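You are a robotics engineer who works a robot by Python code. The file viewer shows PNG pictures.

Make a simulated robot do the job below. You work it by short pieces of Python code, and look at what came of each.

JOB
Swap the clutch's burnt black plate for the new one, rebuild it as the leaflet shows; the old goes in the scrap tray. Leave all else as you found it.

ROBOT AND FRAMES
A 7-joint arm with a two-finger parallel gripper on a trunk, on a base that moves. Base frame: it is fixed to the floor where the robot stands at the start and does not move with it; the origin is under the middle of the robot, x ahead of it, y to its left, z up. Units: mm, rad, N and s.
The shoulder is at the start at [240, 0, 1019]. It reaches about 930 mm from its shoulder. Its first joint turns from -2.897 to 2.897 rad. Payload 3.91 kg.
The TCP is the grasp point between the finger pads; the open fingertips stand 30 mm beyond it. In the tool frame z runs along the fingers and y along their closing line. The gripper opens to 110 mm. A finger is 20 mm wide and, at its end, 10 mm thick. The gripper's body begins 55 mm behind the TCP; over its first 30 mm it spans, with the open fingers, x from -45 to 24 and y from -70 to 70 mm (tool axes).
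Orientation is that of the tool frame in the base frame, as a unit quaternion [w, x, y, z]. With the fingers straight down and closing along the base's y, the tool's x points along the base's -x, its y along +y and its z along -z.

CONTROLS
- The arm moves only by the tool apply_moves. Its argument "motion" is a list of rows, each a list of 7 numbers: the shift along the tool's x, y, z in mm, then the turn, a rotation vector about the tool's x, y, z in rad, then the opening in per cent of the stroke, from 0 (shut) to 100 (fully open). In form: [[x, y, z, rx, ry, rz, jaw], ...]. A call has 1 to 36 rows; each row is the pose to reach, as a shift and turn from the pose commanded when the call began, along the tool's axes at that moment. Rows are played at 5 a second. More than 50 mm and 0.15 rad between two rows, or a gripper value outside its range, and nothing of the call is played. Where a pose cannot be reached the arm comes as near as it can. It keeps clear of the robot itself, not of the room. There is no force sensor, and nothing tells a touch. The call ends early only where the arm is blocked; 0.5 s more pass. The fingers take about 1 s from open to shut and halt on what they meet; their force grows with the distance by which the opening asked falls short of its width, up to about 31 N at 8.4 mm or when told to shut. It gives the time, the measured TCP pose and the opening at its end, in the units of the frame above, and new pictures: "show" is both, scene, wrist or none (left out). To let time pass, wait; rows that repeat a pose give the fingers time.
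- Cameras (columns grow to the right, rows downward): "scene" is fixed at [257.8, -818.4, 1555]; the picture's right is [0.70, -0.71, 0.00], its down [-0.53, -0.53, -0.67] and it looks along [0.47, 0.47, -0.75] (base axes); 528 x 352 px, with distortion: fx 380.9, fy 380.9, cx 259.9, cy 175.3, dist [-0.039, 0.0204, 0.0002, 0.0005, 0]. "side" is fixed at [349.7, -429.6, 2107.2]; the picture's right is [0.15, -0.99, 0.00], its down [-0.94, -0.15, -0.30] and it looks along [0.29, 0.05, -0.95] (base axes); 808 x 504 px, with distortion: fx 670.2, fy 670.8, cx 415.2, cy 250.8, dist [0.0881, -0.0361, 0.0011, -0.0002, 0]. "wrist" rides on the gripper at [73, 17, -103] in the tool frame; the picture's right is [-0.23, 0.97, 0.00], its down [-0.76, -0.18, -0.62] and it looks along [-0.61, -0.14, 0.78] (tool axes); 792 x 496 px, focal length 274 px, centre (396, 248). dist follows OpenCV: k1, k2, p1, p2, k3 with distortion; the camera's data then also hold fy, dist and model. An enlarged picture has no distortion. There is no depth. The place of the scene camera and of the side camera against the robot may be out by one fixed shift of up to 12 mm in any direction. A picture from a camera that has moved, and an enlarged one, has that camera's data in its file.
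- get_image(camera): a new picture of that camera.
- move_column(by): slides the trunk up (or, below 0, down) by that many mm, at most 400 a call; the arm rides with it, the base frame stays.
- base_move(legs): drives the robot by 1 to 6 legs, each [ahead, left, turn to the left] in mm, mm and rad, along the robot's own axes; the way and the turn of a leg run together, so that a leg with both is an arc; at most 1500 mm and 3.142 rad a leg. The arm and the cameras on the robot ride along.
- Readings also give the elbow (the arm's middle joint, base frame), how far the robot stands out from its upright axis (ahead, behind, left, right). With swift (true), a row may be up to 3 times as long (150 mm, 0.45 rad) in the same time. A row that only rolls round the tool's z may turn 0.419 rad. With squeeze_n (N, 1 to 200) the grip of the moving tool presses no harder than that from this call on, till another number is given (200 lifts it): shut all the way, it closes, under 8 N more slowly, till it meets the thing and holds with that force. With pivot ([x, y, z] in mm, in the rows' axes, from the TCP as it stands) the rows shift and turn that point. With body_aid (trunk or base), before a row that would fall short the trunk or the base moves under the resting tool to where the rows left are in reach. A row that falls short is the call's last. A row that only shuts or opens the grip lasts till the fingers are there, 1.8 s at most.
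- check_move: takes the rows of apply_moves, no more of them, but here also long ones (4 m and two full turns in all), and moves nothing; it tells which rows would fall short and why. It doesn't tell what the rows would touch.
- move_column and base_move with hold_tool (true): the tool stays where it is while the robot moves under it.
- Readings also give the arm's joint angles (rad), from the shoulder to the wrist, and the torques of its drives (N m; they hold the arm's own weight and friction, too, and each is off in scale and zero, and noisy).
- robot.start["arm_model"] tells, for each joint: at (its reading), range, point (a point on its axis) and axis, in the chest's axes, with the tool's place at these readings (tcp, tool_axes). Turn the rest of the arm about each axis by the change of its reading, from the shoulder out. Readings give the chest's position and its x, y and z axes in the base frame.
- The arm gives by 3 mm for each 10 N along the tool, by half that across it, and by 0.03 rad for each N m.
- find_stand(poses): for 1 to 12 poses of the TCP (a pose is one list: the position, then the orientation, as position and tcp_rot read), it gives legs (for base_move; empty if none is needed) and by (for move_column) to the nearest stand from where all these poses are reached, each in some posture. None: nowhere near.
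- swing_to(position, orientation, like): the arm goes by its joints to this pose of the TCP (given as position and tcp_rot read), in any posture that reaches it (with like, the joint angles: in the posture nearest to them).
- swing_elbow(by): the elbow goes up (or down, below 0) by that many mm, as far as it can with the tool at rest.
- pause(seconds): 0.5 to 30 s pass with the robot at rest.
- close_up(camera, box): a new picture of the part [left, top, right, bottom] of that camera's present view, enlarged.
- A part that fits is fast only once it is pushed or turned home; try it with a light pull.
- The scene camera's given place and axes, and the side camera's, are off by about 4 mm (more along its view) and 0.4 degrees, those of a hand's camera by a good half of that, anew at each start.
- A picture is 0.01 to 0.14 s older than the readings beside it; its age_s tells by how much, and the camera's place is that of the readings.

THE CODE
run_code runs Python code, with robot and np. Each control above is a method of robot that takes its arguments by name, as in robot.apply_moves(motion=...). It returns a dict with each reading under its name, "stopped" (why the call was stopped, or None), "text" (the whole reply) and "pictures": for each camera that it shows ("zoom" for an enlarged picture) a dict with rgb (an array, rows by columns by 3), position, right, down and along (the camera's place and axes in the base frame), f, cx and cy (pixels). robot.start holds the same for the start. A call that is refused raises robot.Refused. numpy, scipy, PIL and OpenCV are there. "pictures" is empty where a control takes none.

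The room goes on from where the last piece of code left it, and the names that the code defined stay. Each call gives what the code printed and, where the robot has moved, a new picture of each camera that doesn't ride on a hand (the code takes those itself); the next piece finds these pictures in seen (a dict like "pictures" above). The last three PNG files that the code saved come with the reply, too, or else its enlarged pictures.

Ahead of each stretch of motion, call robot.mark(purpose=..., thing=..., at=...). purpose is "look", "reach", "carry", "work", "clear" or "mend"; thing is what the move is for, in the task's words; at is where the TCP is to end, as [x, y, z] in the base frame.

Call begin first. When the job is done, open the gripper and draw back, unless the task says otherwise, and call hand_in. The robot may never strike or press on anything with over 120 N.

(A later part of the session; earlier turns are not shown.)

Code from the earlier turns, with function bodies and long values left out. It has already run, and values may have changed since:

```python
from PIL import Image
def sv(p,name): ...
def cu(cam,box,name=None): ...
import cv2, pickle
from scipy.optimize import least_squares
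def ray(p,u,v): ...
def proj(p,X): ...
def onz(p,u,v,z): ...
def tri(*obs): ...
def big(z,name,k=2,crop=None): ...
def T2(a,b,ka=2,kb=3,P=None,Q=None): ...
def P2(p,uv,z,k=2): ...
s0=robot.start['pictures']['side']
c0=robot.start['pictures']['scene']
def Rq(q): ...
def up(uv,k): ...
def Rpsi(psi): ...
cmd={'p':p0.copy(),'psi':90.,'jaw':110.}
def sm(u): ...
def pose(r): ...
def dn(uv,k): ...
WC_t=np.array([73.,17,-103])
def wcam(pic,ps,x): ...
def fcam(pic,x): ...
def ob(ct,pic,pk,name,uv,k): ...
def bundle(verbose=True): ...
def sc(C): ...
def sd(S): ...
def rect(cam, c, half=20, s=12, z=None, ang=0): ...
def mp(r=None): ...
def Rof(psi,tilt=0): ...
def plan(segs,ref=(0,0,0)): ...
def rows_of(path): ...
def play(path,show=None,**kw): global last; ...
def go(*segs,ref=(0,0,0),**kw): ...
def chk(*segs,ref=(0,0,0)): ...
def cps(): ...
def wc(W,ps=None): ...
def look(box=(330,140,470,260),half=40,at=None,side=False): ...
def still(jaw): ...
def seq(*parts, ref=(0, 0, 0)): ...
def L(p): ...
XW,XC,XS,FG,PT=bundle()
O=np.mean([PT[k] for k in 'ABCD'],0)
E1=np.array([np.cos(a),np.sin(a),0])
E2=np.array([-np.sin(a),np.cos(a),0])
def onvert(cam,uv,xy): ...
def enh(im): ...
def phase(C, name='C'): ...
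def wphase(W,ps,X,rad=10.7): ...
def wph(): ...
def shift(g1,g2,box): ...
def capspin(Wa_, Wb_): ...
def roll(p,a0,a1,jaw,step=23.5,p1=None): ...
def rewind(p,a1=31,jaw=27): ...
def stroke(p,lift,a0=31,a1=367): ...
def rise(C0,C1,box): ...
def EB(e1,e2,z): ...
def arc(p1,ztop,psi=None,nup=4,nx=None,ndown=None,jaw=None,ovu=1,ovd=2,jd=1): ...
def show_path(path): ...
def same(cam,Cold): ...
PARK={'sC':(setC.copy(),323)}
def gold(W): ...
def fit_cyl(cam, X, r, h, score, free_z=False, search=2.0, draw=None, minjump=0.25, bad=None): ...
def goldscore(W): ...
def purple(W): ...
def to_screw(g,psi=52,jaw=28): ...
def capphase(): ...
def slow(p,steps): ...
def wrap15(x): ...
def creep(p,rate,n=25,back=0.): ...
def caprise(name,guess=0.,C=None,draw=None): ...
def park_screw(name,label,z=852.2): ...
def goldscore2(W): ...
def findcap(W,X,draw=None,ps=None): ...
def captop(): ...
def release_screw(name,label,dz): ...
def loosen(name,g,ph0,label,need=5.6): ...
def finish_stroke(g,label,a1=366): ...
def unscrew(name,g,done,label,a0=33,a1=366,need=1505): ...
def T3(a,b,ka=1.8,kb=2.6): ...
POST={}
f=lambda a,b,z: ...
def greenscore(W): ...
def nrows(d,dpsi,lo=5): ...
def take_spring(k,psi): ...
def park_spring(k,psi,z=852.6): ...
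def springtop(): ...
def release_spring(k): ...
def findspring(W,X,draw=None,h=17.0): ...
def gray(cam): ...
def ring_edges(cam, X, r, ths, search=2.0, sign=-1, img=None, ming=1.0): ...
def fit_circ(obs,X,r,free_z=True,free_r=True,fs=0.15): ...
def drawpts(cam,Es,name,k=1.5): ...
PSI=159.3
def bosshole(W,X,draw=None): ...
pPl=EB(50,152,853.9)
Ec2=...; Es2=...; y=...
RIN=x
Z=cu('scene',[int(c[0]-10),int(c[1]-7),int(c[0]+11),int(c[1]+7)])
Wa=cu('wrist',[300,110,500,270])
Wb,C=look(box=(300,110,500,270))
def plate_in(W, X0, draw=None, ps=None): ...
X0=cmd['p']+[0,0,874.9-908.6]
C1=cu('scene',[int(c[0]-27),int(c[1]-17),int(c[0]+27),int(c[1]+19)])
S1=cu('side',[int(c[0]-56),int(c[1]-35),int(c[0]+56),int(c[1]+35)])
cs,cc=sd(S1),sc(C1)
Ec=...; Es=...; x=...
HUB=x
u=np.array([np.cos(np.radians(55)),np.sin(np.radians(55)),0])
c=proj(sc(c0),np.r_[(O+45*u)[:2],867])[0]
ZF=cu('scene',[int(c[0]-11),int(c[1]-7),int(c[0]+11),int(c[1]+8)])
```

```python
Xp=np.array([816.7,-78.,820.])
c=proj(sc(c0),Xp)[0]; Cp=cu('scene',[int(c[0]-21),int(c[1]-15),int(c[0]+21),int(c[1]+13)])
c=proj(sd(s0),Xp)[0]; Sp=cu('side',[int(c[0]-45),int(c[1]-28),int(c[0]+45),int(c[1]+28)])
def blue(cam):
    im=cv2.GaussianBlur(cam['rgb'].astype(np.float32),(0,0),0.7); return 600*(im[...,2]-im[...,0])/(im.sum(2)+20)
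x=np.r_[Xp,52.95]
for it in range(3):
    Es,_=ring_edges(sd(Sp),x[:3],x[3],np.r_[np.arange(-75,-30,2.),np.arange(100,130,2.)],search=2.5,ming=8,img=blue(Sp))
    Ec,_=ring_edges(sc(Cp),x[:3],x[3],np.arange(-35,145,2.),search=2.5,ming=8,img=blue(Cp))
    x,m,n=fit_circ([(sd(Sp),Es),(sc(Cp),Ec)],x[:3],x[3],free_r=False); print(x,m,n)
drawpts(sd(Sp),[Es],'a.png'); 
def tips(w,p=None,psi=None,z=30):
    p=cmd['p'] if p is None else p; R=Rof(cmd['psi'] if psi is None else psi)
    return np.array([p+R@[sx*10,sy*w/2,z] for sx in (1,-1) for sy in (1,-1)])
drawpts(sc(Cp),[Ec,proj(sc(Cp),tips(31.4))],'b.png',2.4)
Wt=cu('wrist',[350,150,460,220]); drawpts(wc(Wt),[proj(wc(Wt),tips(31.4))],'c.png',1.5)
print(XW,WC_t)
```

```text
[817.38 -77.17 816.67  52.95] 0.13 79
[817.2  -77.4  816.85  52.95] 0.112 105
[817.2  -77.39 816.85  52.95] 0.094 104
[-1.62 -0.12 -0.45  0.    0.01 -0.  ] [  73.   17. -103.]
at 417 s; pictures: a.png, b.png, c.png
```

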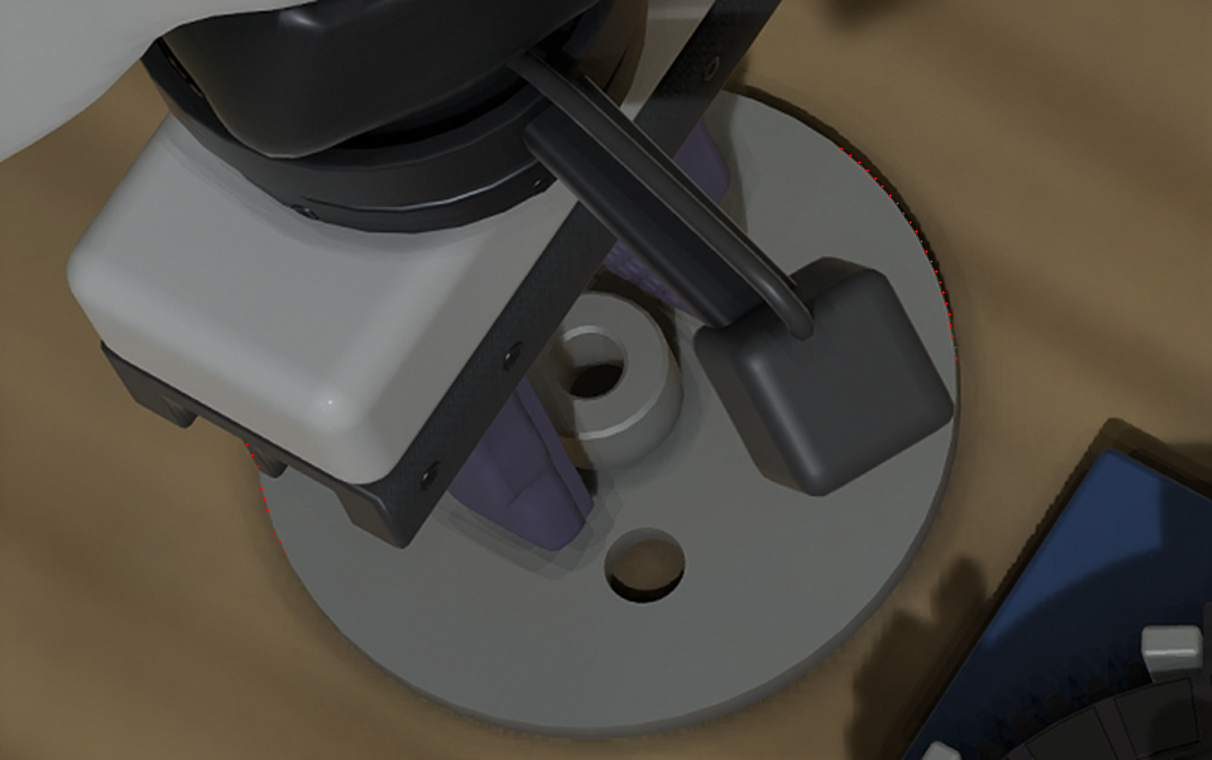

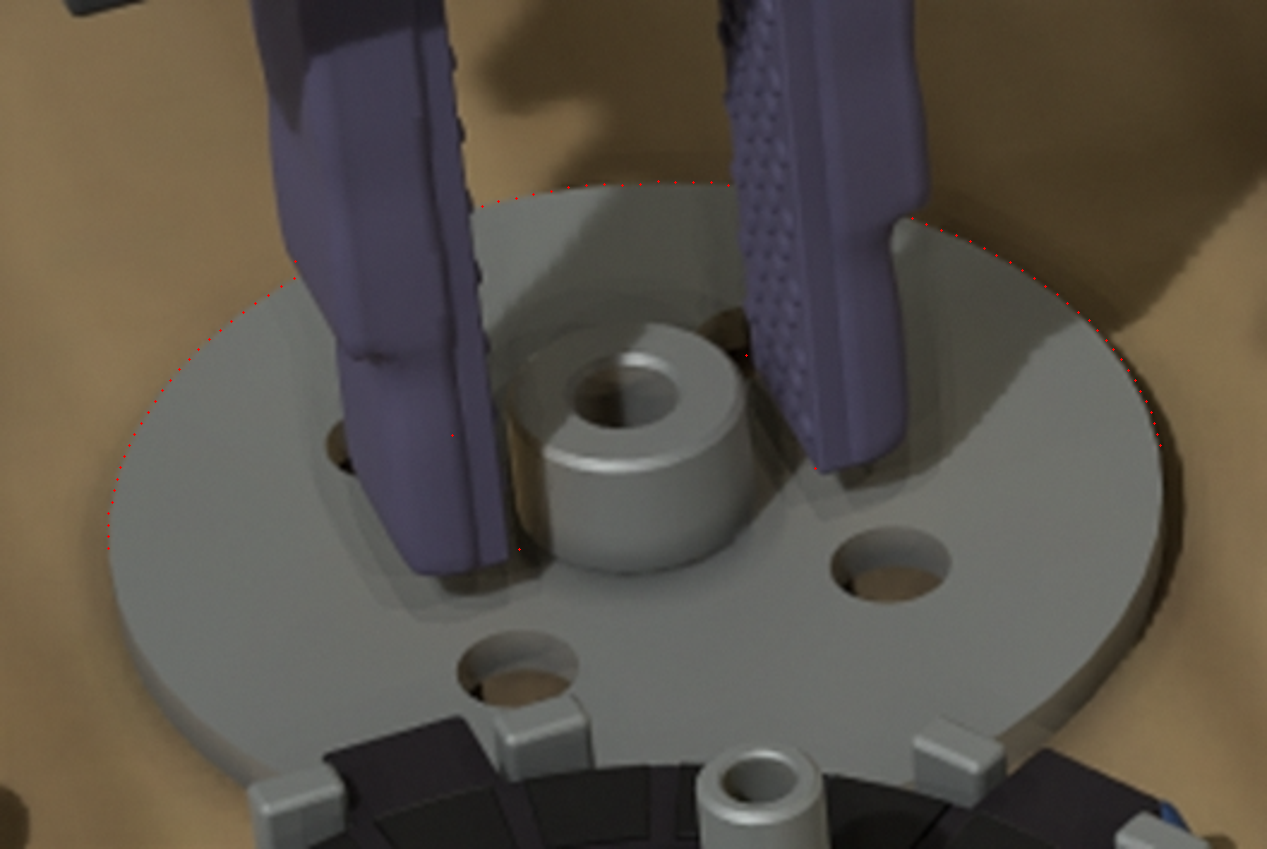

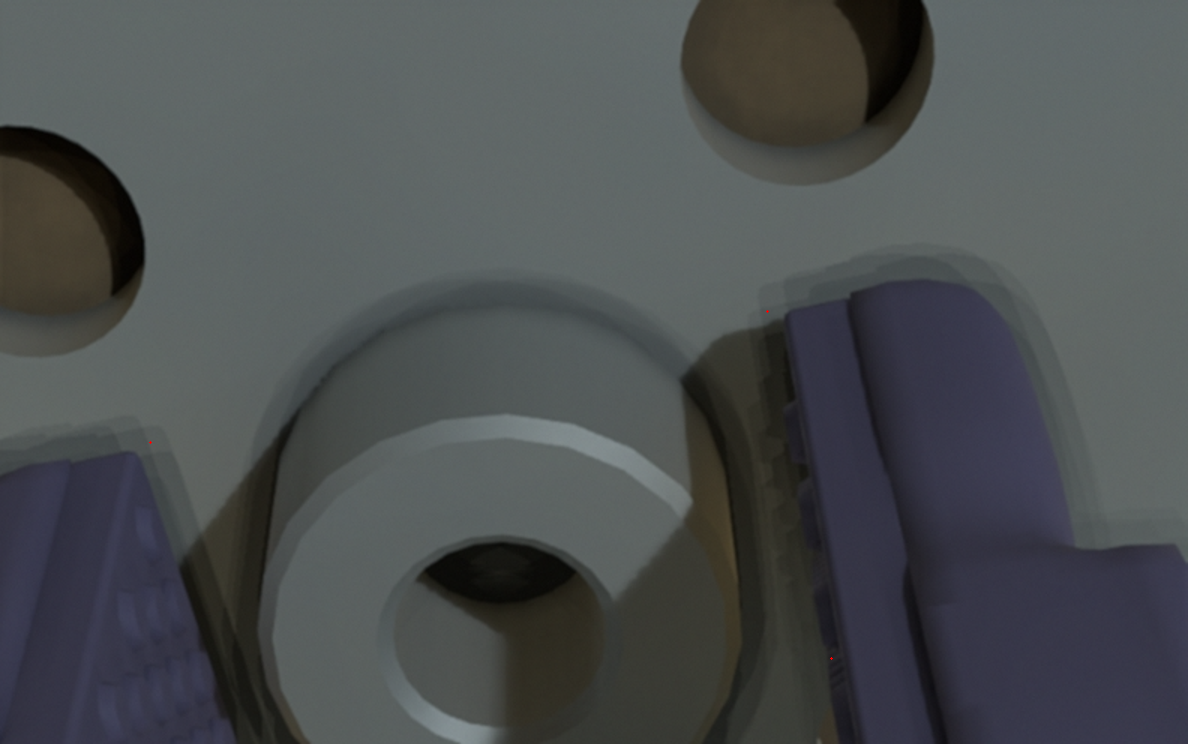

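```python
XT=np.array([587,-570,825.])
c=proj(sd(s0),XT)[0]; ST_=cu('side',[int(c[0]-112),int(c[1]-70),int(c[0]+112),int(c[1]+70)])
c=proj(sc(c0),XT)[0]; CT_=cu('scene',[int(c[0]-81),int(c[1]-54),int(c[0]+81),int(c[1]+54)])
Image.fromarray(np.hstack([rect(sd(ST_),XT,110,3,z=830,ang=-20.7),rect(sc(CT_),XT,110,3,z=830,ang=-20.7)])).save('a.png')
big(ST_,'b.png',1.5); big(CT_,'c.png',2)
```

```text
at 417 s; pictures: a.png, b.png, c.png
```

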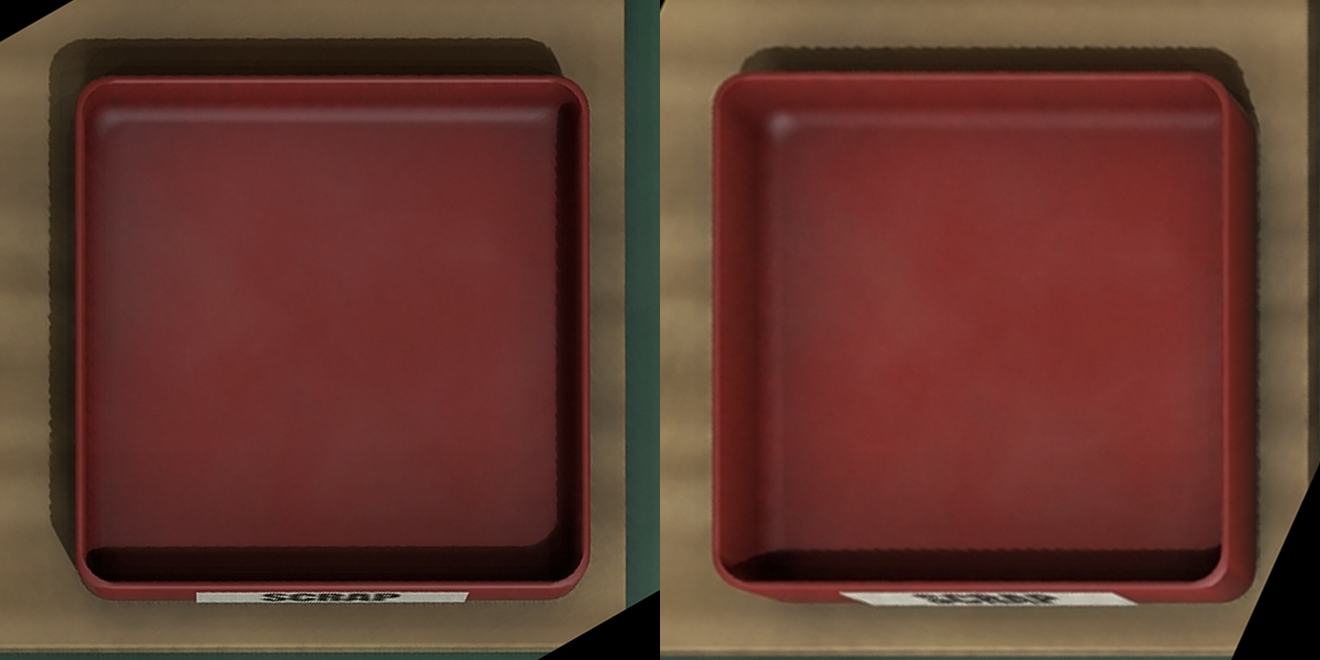

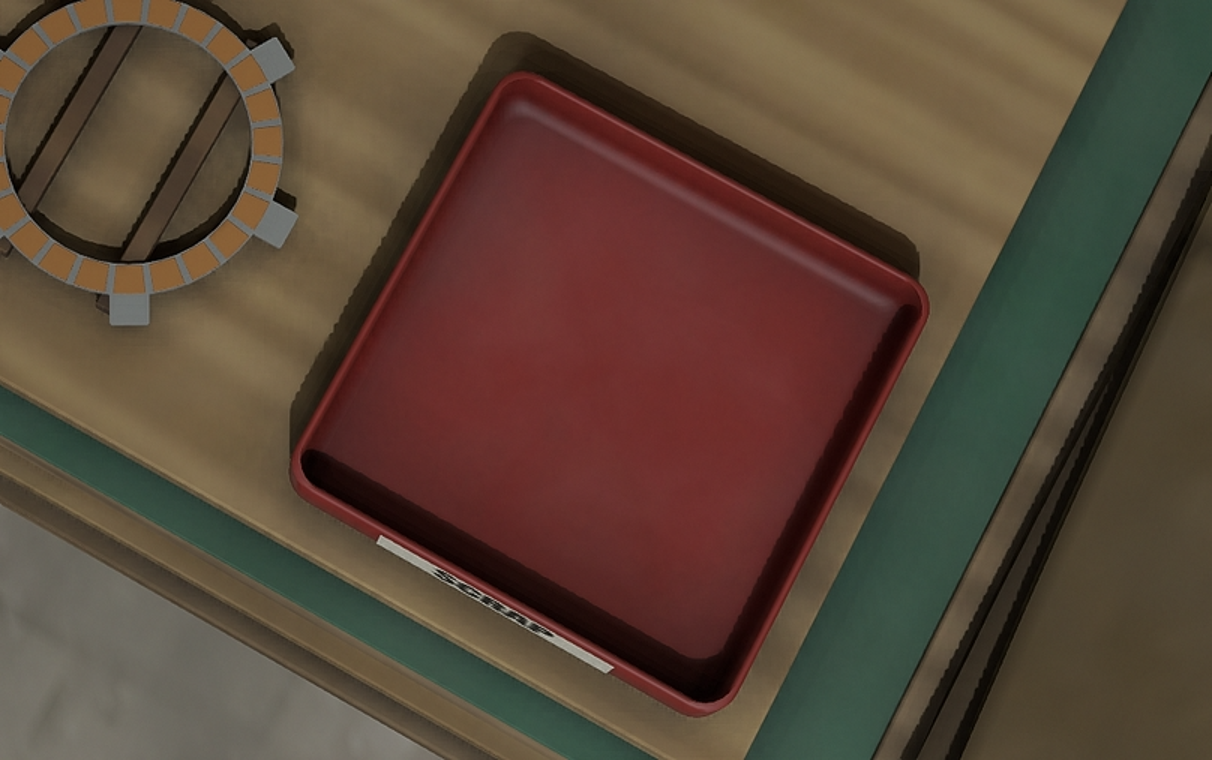

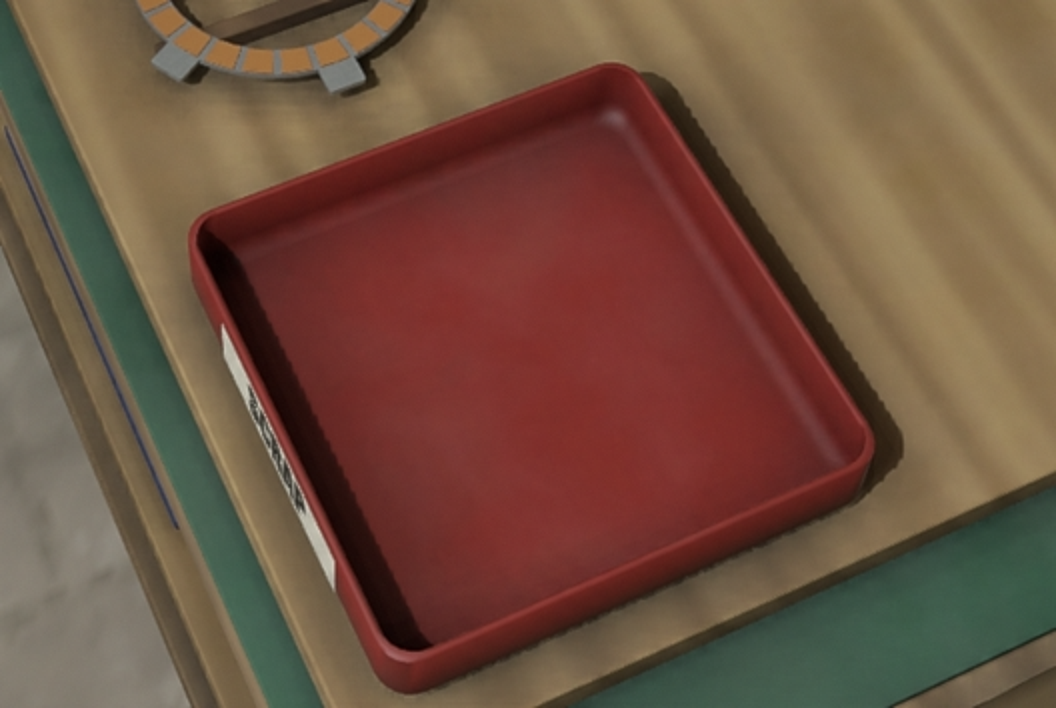

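```python
TRAY=np.array([583.6,-569.6,817.])
RC=np.array([716.1,-202.7,869.7])
gR=np.r_[(RC-49.1*E1)[:2],897.4]
robot.mark(purpose='reach',thing='burnt black plate',at=L(gR))
play(plan(arc(gR+[0,0,7],938,nx=8,ndown=4,ovd=2,jaw=19.5,jd=2)))
W=cu('wrist',[230,90,470,250]); big(W,'a.png',1.5)
c=proj(sc(c0),gR+[0,0,-27])[0]; C=cu('scene',[int(c[0]-12),int(c[1]-8),int(c[0]+12),int(c[1]+8)]); big(C,'b.png',2)
W2=cu('wrist',[360,160,440,210]); big(W2,'c.png',1.5)
```

```text
t 419.6 n 13 cmd [ 670.17 -185.33  904.4 ] 159.3 0.0 meas-cmd [-2.37 -1.47 -0.2 ] rot mrad [ 2.15  3.92 -1.33] w 19.2 tq [-0.52, 19.47, -10.4, -1.52, -0.05, 0.07, 0.05]
at 420 s; pictures: scene, side, a.png, b.png, c.png
```

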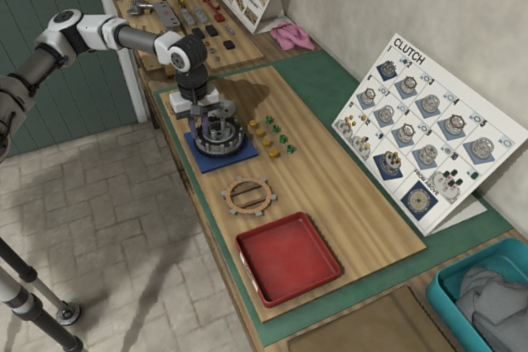

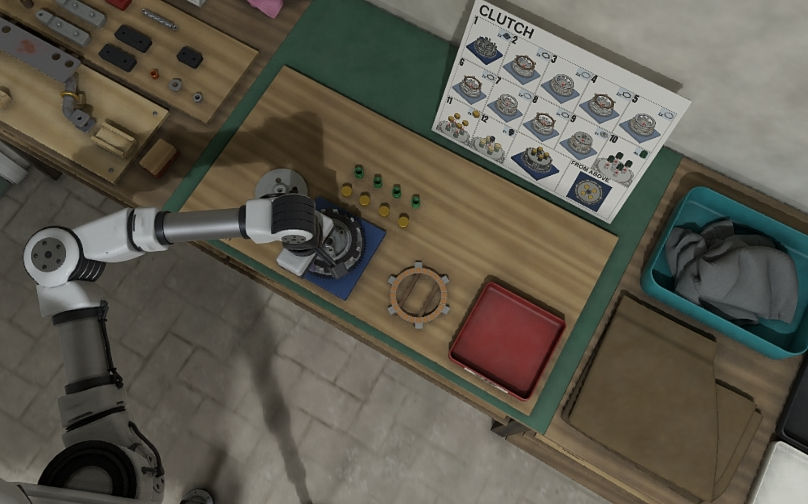

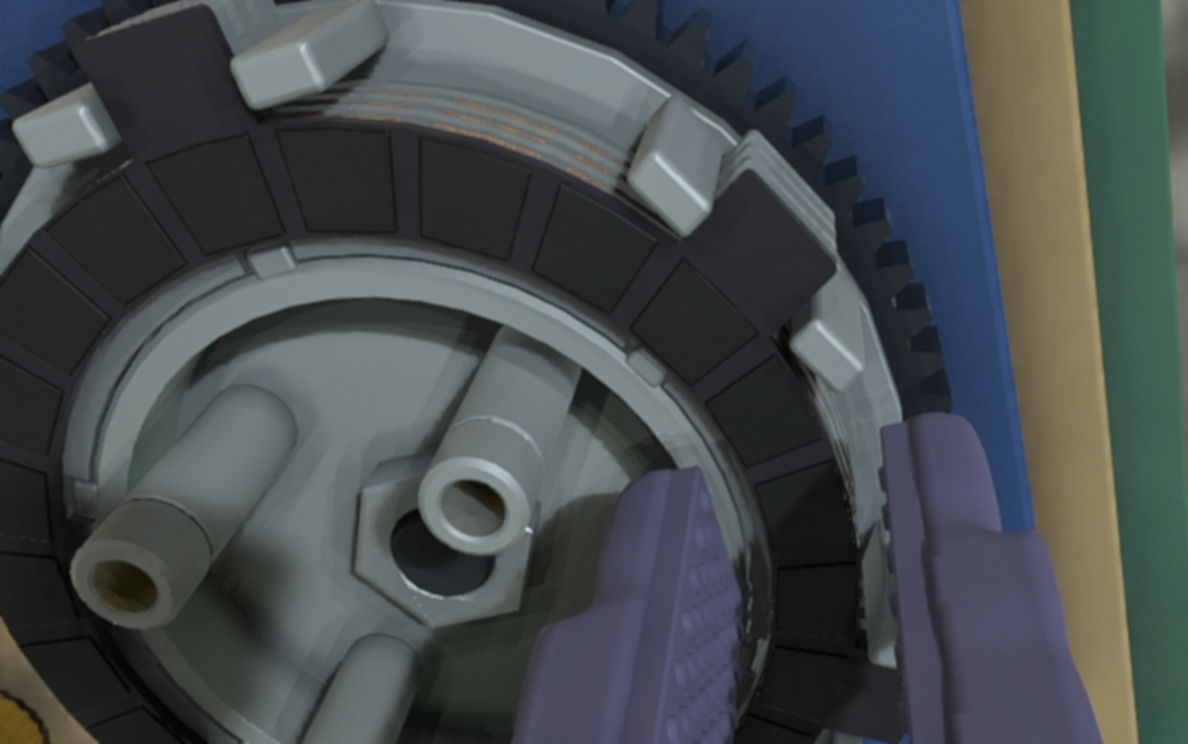

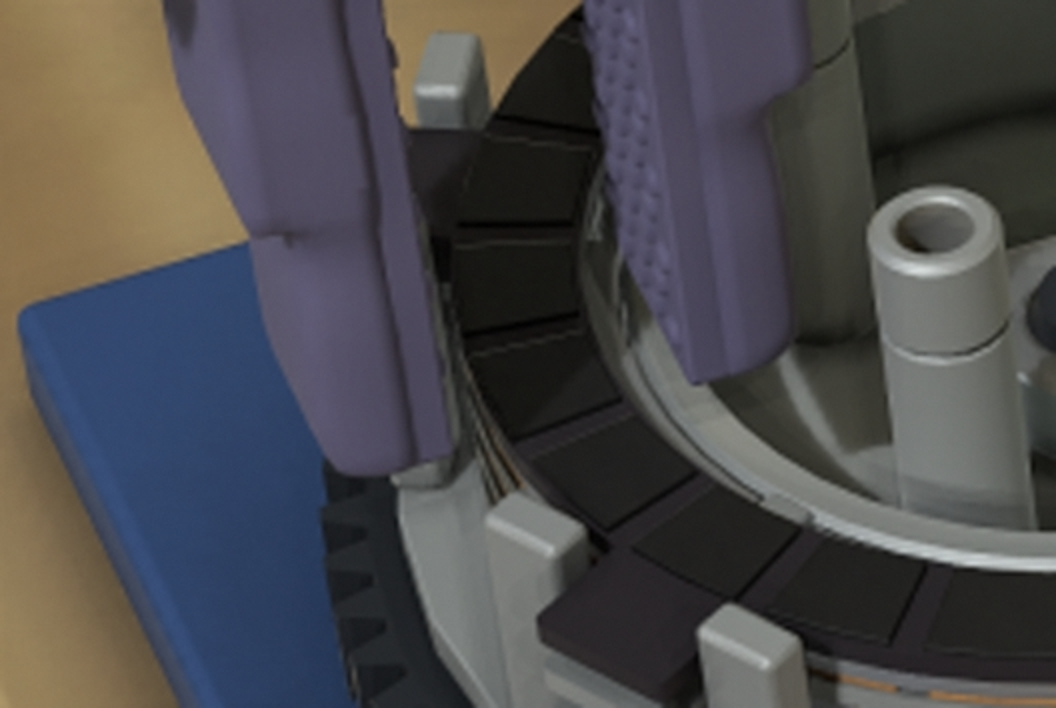

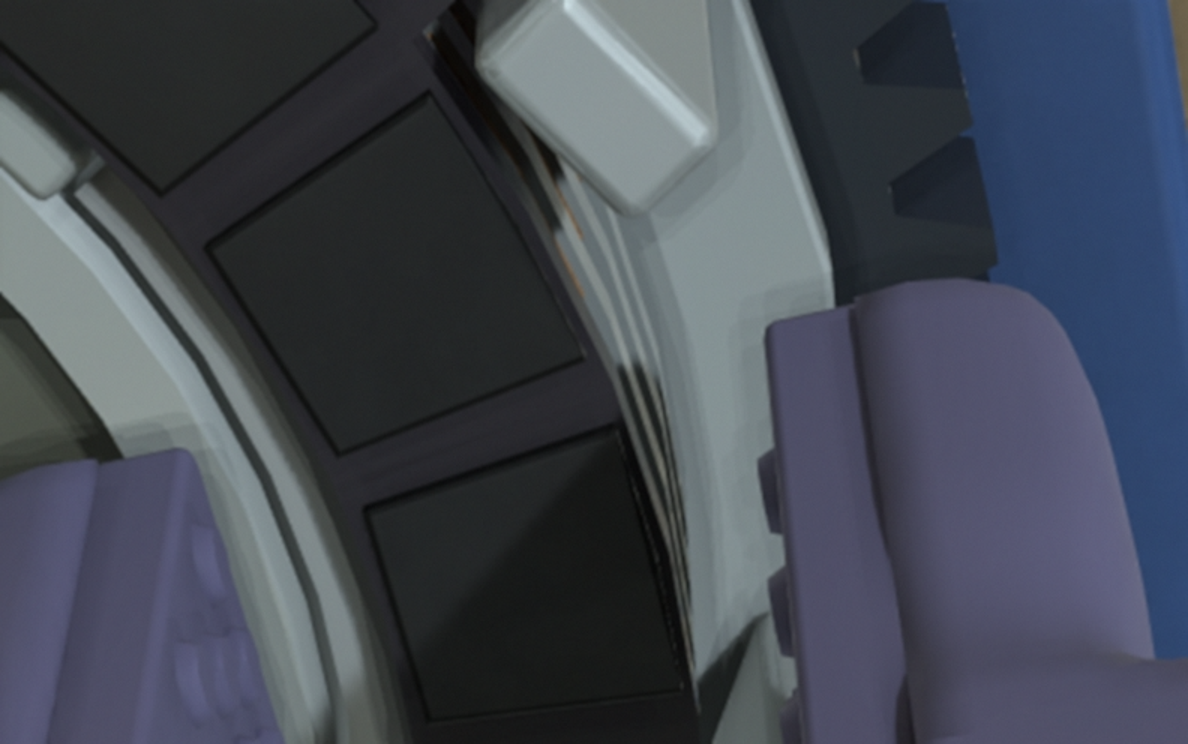

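```python
cam=wc(W)
x=np.r_[RIN[:3],44.22]
for it in range(3):
    E,_=ring_edges(cam,x[:3],x[3],np.arange(175,335,1.5),search=2.5 if it==0 else 1,sign=-1,ming=8)
    x,m,n=fit_circ([(cam,E)],x[:3],x[3],free_r=False); print(x,m,n)
def posthole(cam,X,r=3.2,free_z=False):
    y=np.r_[X,r]
    for it in range(3):
        E,_=ring_edges(cam,y[:3],y[3],np.arange(0,360,8.),search=1.8 if it==0 else 0.6,sign=1,ming=8)
        y,m,n=fit_circ([(cam,E)],y[:3],y[3],free_z=free_z,fs=0.08)
    return y,E,m,n
Es=[E]; PH={}
for k in 'ABCD':
    a,Ea,_,_=posthole(cs,POST[k]); b,Eb,_,_=posthole(cc,POST[k])
    PH[k],m,n=fit_circ([(cs,Ea),(cc,Eb)],a[:3],3.2,fs=0.08); print(k,PH[k],m,n)
for k in 'BC':
    y,Ek,m,n=posthole(cam,PH[k][:3]+[1,0,0]); Es.append(Ek); print(k,y,m,n); PH['w'+k]=y
print(np.linalg.norm(PH['wB'][:2]-PH['wC'][:2]),np.linalg.norm(PH['B'][:2]-PH['C'][:2]))
drawpts(cam,Es,'a.png')
dl=x[:3]-RIN[:3]; print('wrist frame minus fixed frame',dl)
camw=dict(wc(W2)); camw['position']=camw['position']-dl
for uw,us in (((190,450),(690,384)),((768,324),(453,456))):
    X,e=tri((camw,*dn(uw,1.5)),(sc(C),*dn(us,2))); print(X,e,'tool',Rof(PSI).T@(X+dl-cmd['p']))
```

```text
[ 717.75 -201.15  869.15   44.22] 0.187 84
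[ 717.6  -200.85  870.28   44.22] 0.201 77
[ 719.71 -200.9   867.35   44.22] 0.086 93
A [ 741.45 -190.99  891.45    3.3 ] 0.054 90
B [ 727.7  -228.13  891.57    3.3 ] 0.053 89
C [ 690.56 -214.44  891.61    3.28] 0.046 90
D [ 704.33 -177.31  891.49    3.31] 0.043 90
B [ 730.05 -226.89  891.57    3.26] 0.009 45
C [ 692.58 -213.29  891.61    3.28] 0.008 45
39.861719874479384 39.58401968215028
wrist frame minus fixed frame [ 3.72  1.94 -2.21]
[ 673.89 -199.55  875.02] [0.48, 0.48] tool [  8.85 -11.3   31.59]
[ 653.84 -192.57  875.49] [0.67, 0.67] tool [ 9.41  9.93 31.12]
at 420 s; pictures: a.png
```

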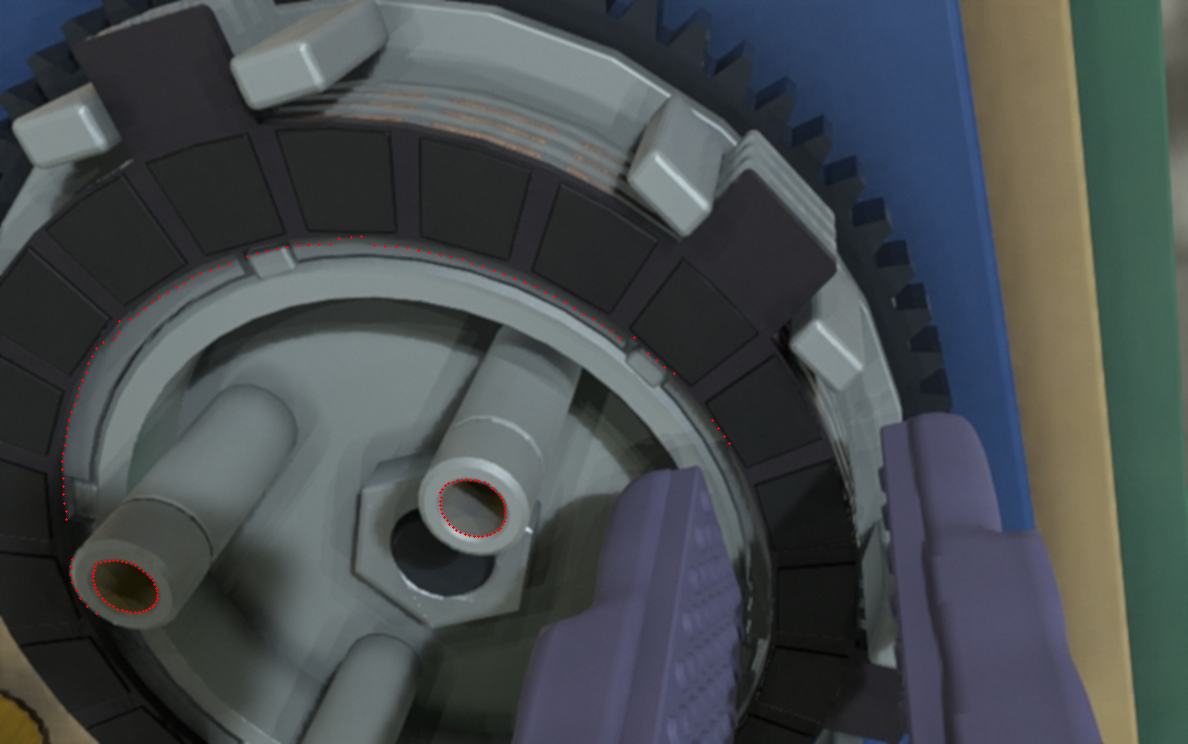

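```python
HC=np.mean([PH[k][:3] for k in 'ABCD'],0); print('hub centre',HC)
def fit_delta(cam,circles,rot=False):
    # circles: (edge pixels, centre, r) in the fixed-camera frame; returns where the clutch is in the hand camera's frame
    RR=[]
    for E,X,r in circles:
        rs=[ray(cam,*e) for e in E]; RR.append((rs[0][0],np.array([d for _,d in rs]),np.array(X),r))
    def res(x):
        out=[]; c,s=np.cos(x[3]*rot),np.sin(x[3]*rot)
        for o,D,X,r in RR:
            v=X-HC; Y=HC+np.array([c*v[0]-s*v[1],s*v[0]+c*v[1],v[2]])+x[:3]
            Q=o+D*((Y[2]-o[2])/D[:,2])[:,None]; out.append(np.linalg.norm(Q[:,:2]-Y[:2],axis=1)-r)
        return np.concatenate(out)
    s=least_squares(res,np.zeros(4),loss='cauchy',f_scale=0.1); return s.x[:3],np.degrees(s.x[3]),float(np.median(np.abs(res(s.x))))
def clutch_in(W,guess=(0,0,0),keys='BC',hub=True,draw=None):
    cam=wc(W); cir=[]
    for k in keys:
        y,Ek,m,n=posthole(cam,PH[k][:3]+guess); cir.append((Ek,PH[k][:3],3.29))
    d,a,m=fit_delta(cam,cir,rot=True)
    if hub:
        E,_=ring_edges(cam,HUB[:3]+d,36.84,np.r_[np.arange(178,190,1.),np.arange(222,282,1.5)],search=1.2,sign=1,ming=8); cir.append((E,HUB[:3],36.84))
        d2,a2,m2=fit_delta(cam,cir,rot=True); print('   posts',d,round(a,2),round(m,3),'with hub',d2,round(a2,2),round(m2,3)); d,a=d2,a2
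    else: print('   posts',d,round(a,2),round(m,3))
    if draw: drawpts(cam,[c[0] for c in cir],draw)
    return d,a
dl,a=clutch_in(W,(2,1,0),draw='a.png')
camw=dict(wc(W2)); camw['position']=camw['position']-dl
for uw,us in (((190,450),(690,384)),((768,324),(453,456))):
    X,e=tri((camw,*dn(uw,1.5)),(sc(C),*dn(us,2))); print(X,e,'tool',Rof(PSI).T@(X+dl-cmd['p']),'radial',(X-RC)@-E1,'tang',(X-RC)@E2)
Z=cu('wrist',[290,110,350,148],'b.png')
```

```text
hub centre [ 716.01 -202.72  891.53]
   posts [1.57 1.04 0.74] 0.26 0.049 with hub [1.96 1.13 0.32] 0.18 0.051
[ 674.47 -199.41  874.75] [0.07, 0.07] tool [  9.9  -10.42  29.33] radial 40.108837121007554 tang -11.644360733509025
[ 654.83 -192.07  874.55] [0.11, 0.11] tool [ 9.98 10.54 29.52] radial 61.07326811720954 tang -11.728061916874852
at 420 s; pictures: a.png, b.png
```

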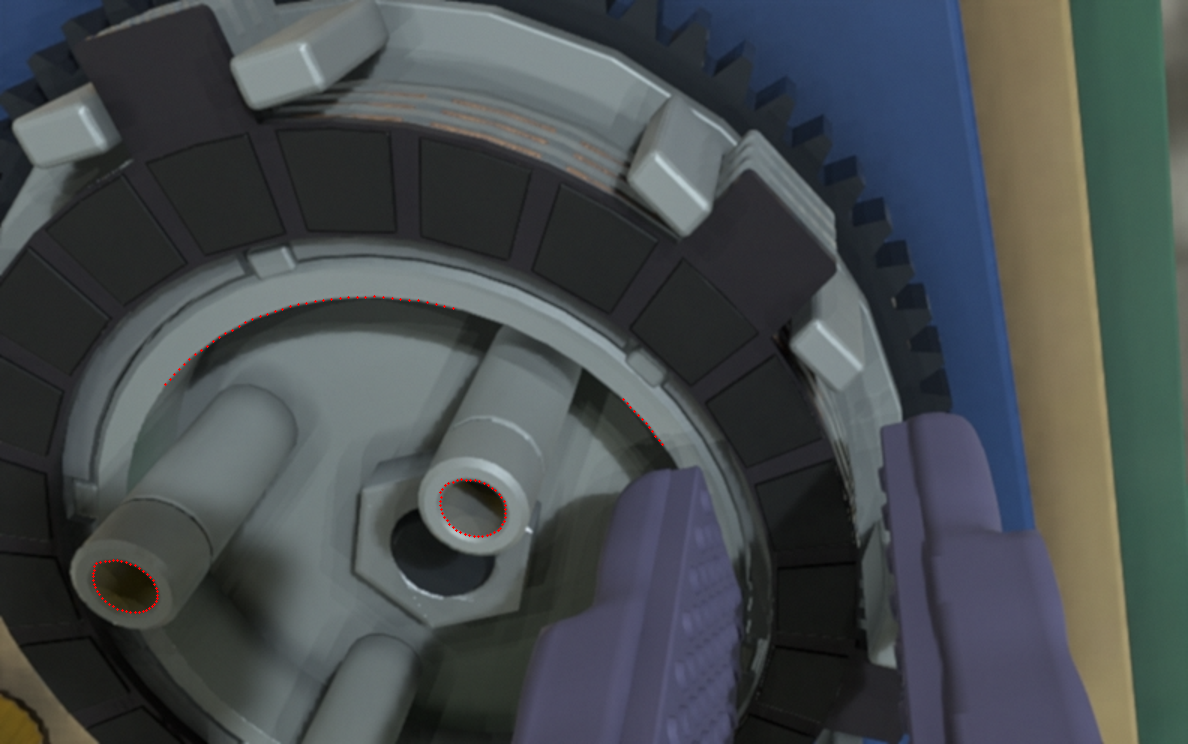

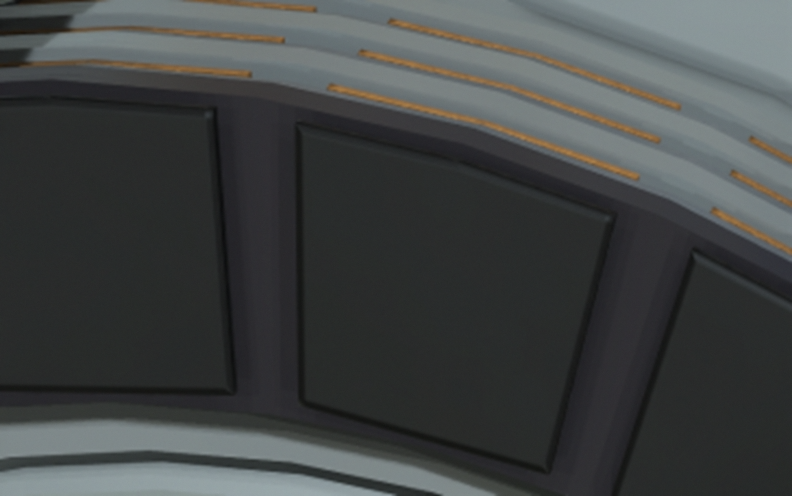

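```python
def tipcheck(guess,box=(230,90,470,250)):
    W=cu('wrist',list(box)); big(W,'a.png',1.5)
    c=proj(sc(c0),cmd['p']+[0,0,-27])[0]; C=cu('scene',[int(c[0]-12),int(c[1]-8),int(c[0]+12),int(c[1]+8)]); big(C,'b.png',2)
    dl,a=clutch_in(W,guess); T=cmd['p']-dl-RC
    print('   hand: radial %.2f tang %.2f tip z %.2f'%(T@-E1,T@E2,cmd['p'][2]-dl[2]-30)); return dl,W,C
g=cmd['p']+1.5*E1+1.7*E2+[0,0,-6.9]
go(dict(p=g+[0,0,3],n=2),dict(p=g,n=2,ov=1))
dl,W,C=tipcheck(dl)
```

```text
t 420.5 n 3 cmd [ 672.18 -184.27  897.5 ] 159.3 0.0 meas-cmd [-2.48 -0.73  2.1 ] rot mrad [ 2.15  3.92 -1.33] w 19.2 tq [-1.13, 19.59, -10.2, -1.32, -0.12, 0.12, 0.03] 
   posts [ 1.04 -0.14  0.6 ] 0.26 0.044 with hub [ 1.31 -0.09  0.32] 0.19 0.051
   hand: radial 48.85 tang 1.32 tip z 867.18
at 421 s; pictures: scene, side, a.png, b.png
```

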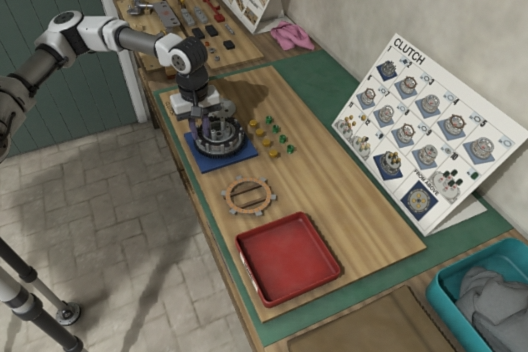

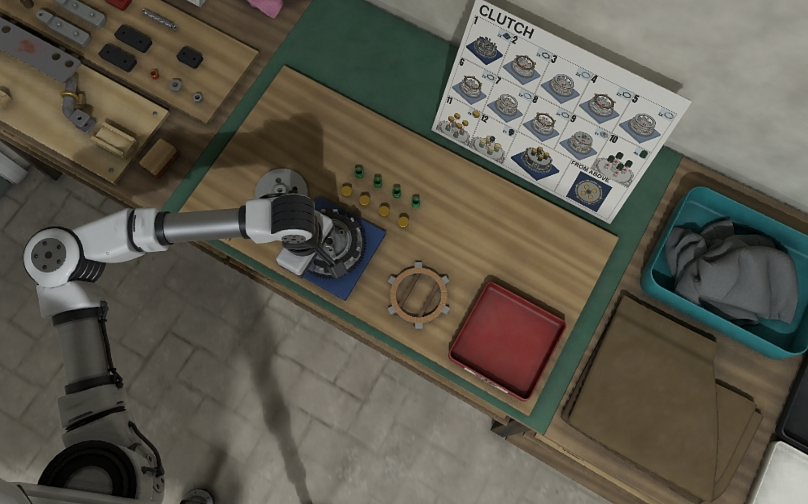

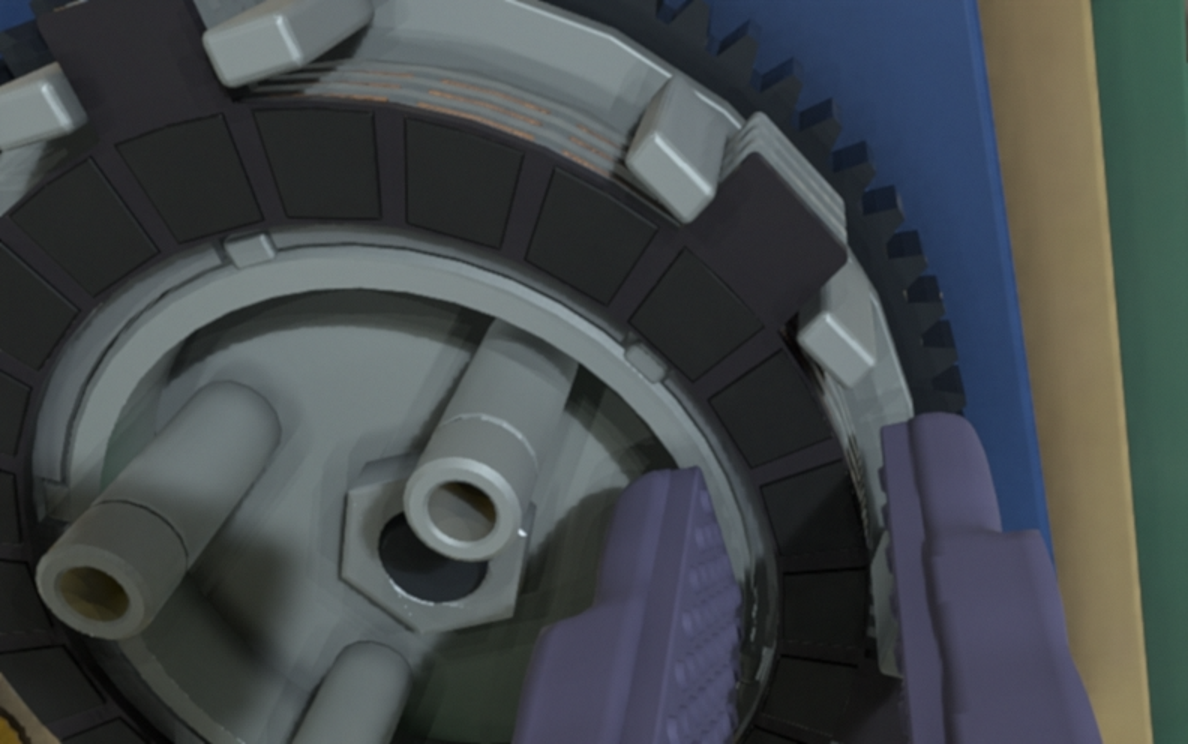

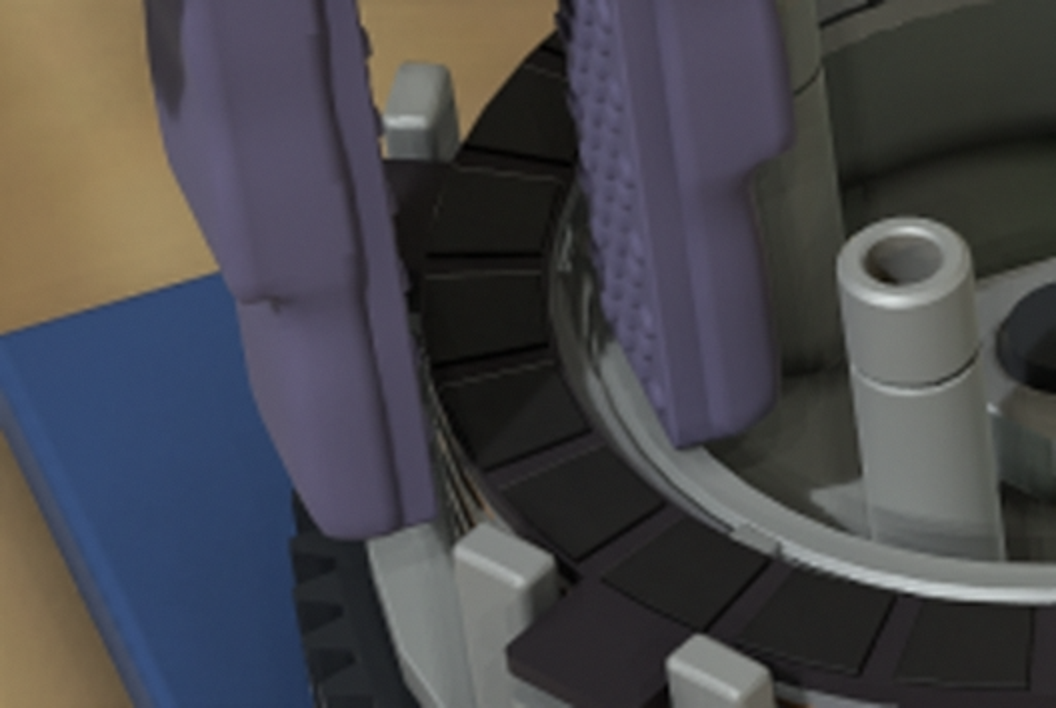

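```python
g=cmd['p']-0.25*E1-1.0*E2
play(seq([dict(p=g,n=1)],0))
dl,W,C=tipcheck(dl); Wgrip=W; Cgrip=C; psgrip=cps(); dlgrip=dl
```

```text
t 421.4 n 2 cmd [ 671.59 -185.12  897.5 ] 159.3 0.0 meas-cmd [-1.19  0.12 -0.1 ] rot mrad [ 3.29  2.27 -4.11] w 11.2 tq [-1.0, 19.27, -10.12, -1.61, -0.05, 0.23, -0.02] 
   posts [ 1.28 -0.12  0.67] 0.32 0.039 with hub [ 1.61 -0.03  0.29] 0.27 0.046
   hand: radial 49.37 tang 0.16 tip z 867.21
at 421 s; pictures: scene, side, a.png, b.png
```

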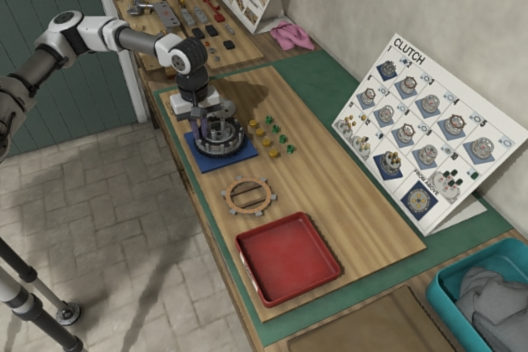

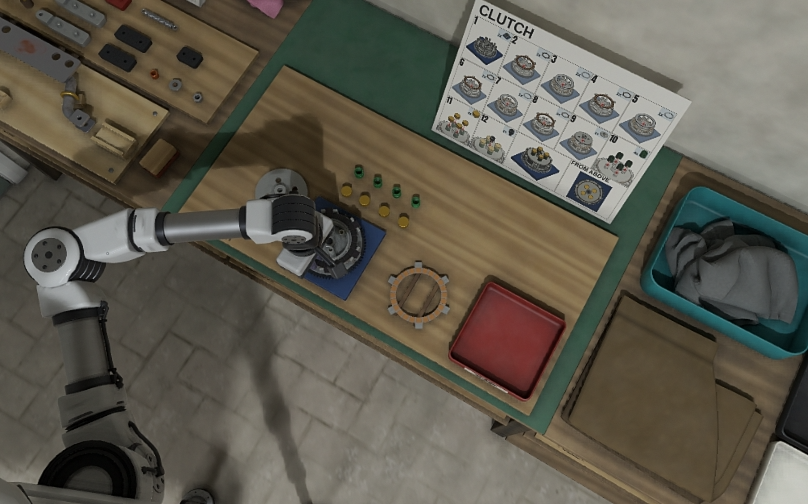

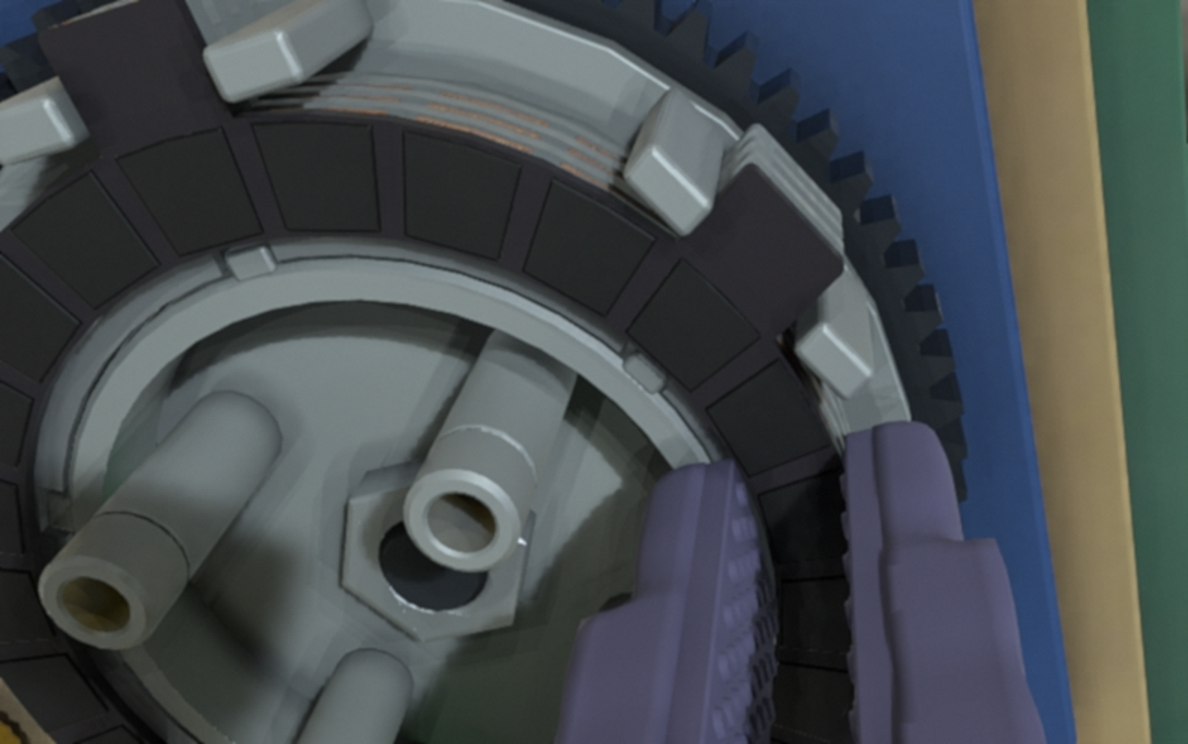

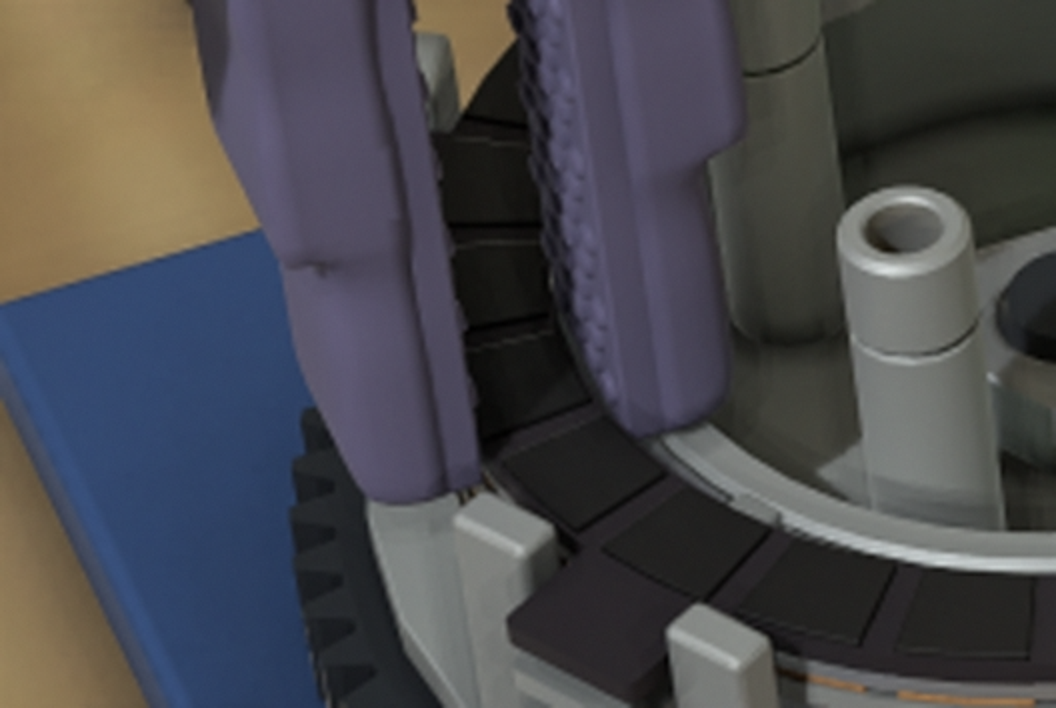

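```python
dropR=np.r_[(TRAY+4*E1-49.1*E1)[:2],849.]
robot.mark(purpose='carry',thing='burnt black plate',at=L(dropR))
go(dict(p=cmd['p']+[0,0,12],n=5))
W=cu('wrist',[230,90,470,250]); big(W,'a.png',1.5)
c=proj(sc(c0),np.r_[O[:2],875])[0]
C=cu('scene',[int(c[0]-30),int(c[1]-19),int(c[0]+30),int(c[1]+21)]); big(C,'b.png',2.2)
```

```text
t 422.6 n 5 cmd [ 671.59 -185.12  909.5 ] 159.3 0.0 meas-cmd [-0.89 -0.08  0.2 ] rot mrad [ 2.15  3.92 -1.33] w 11.1 tq [-0.99, 19.82, -10.37, -1.39, -0.17, 0.25, 0.01]
at 423 s; pictures: scene, side, a.png, b.png
```

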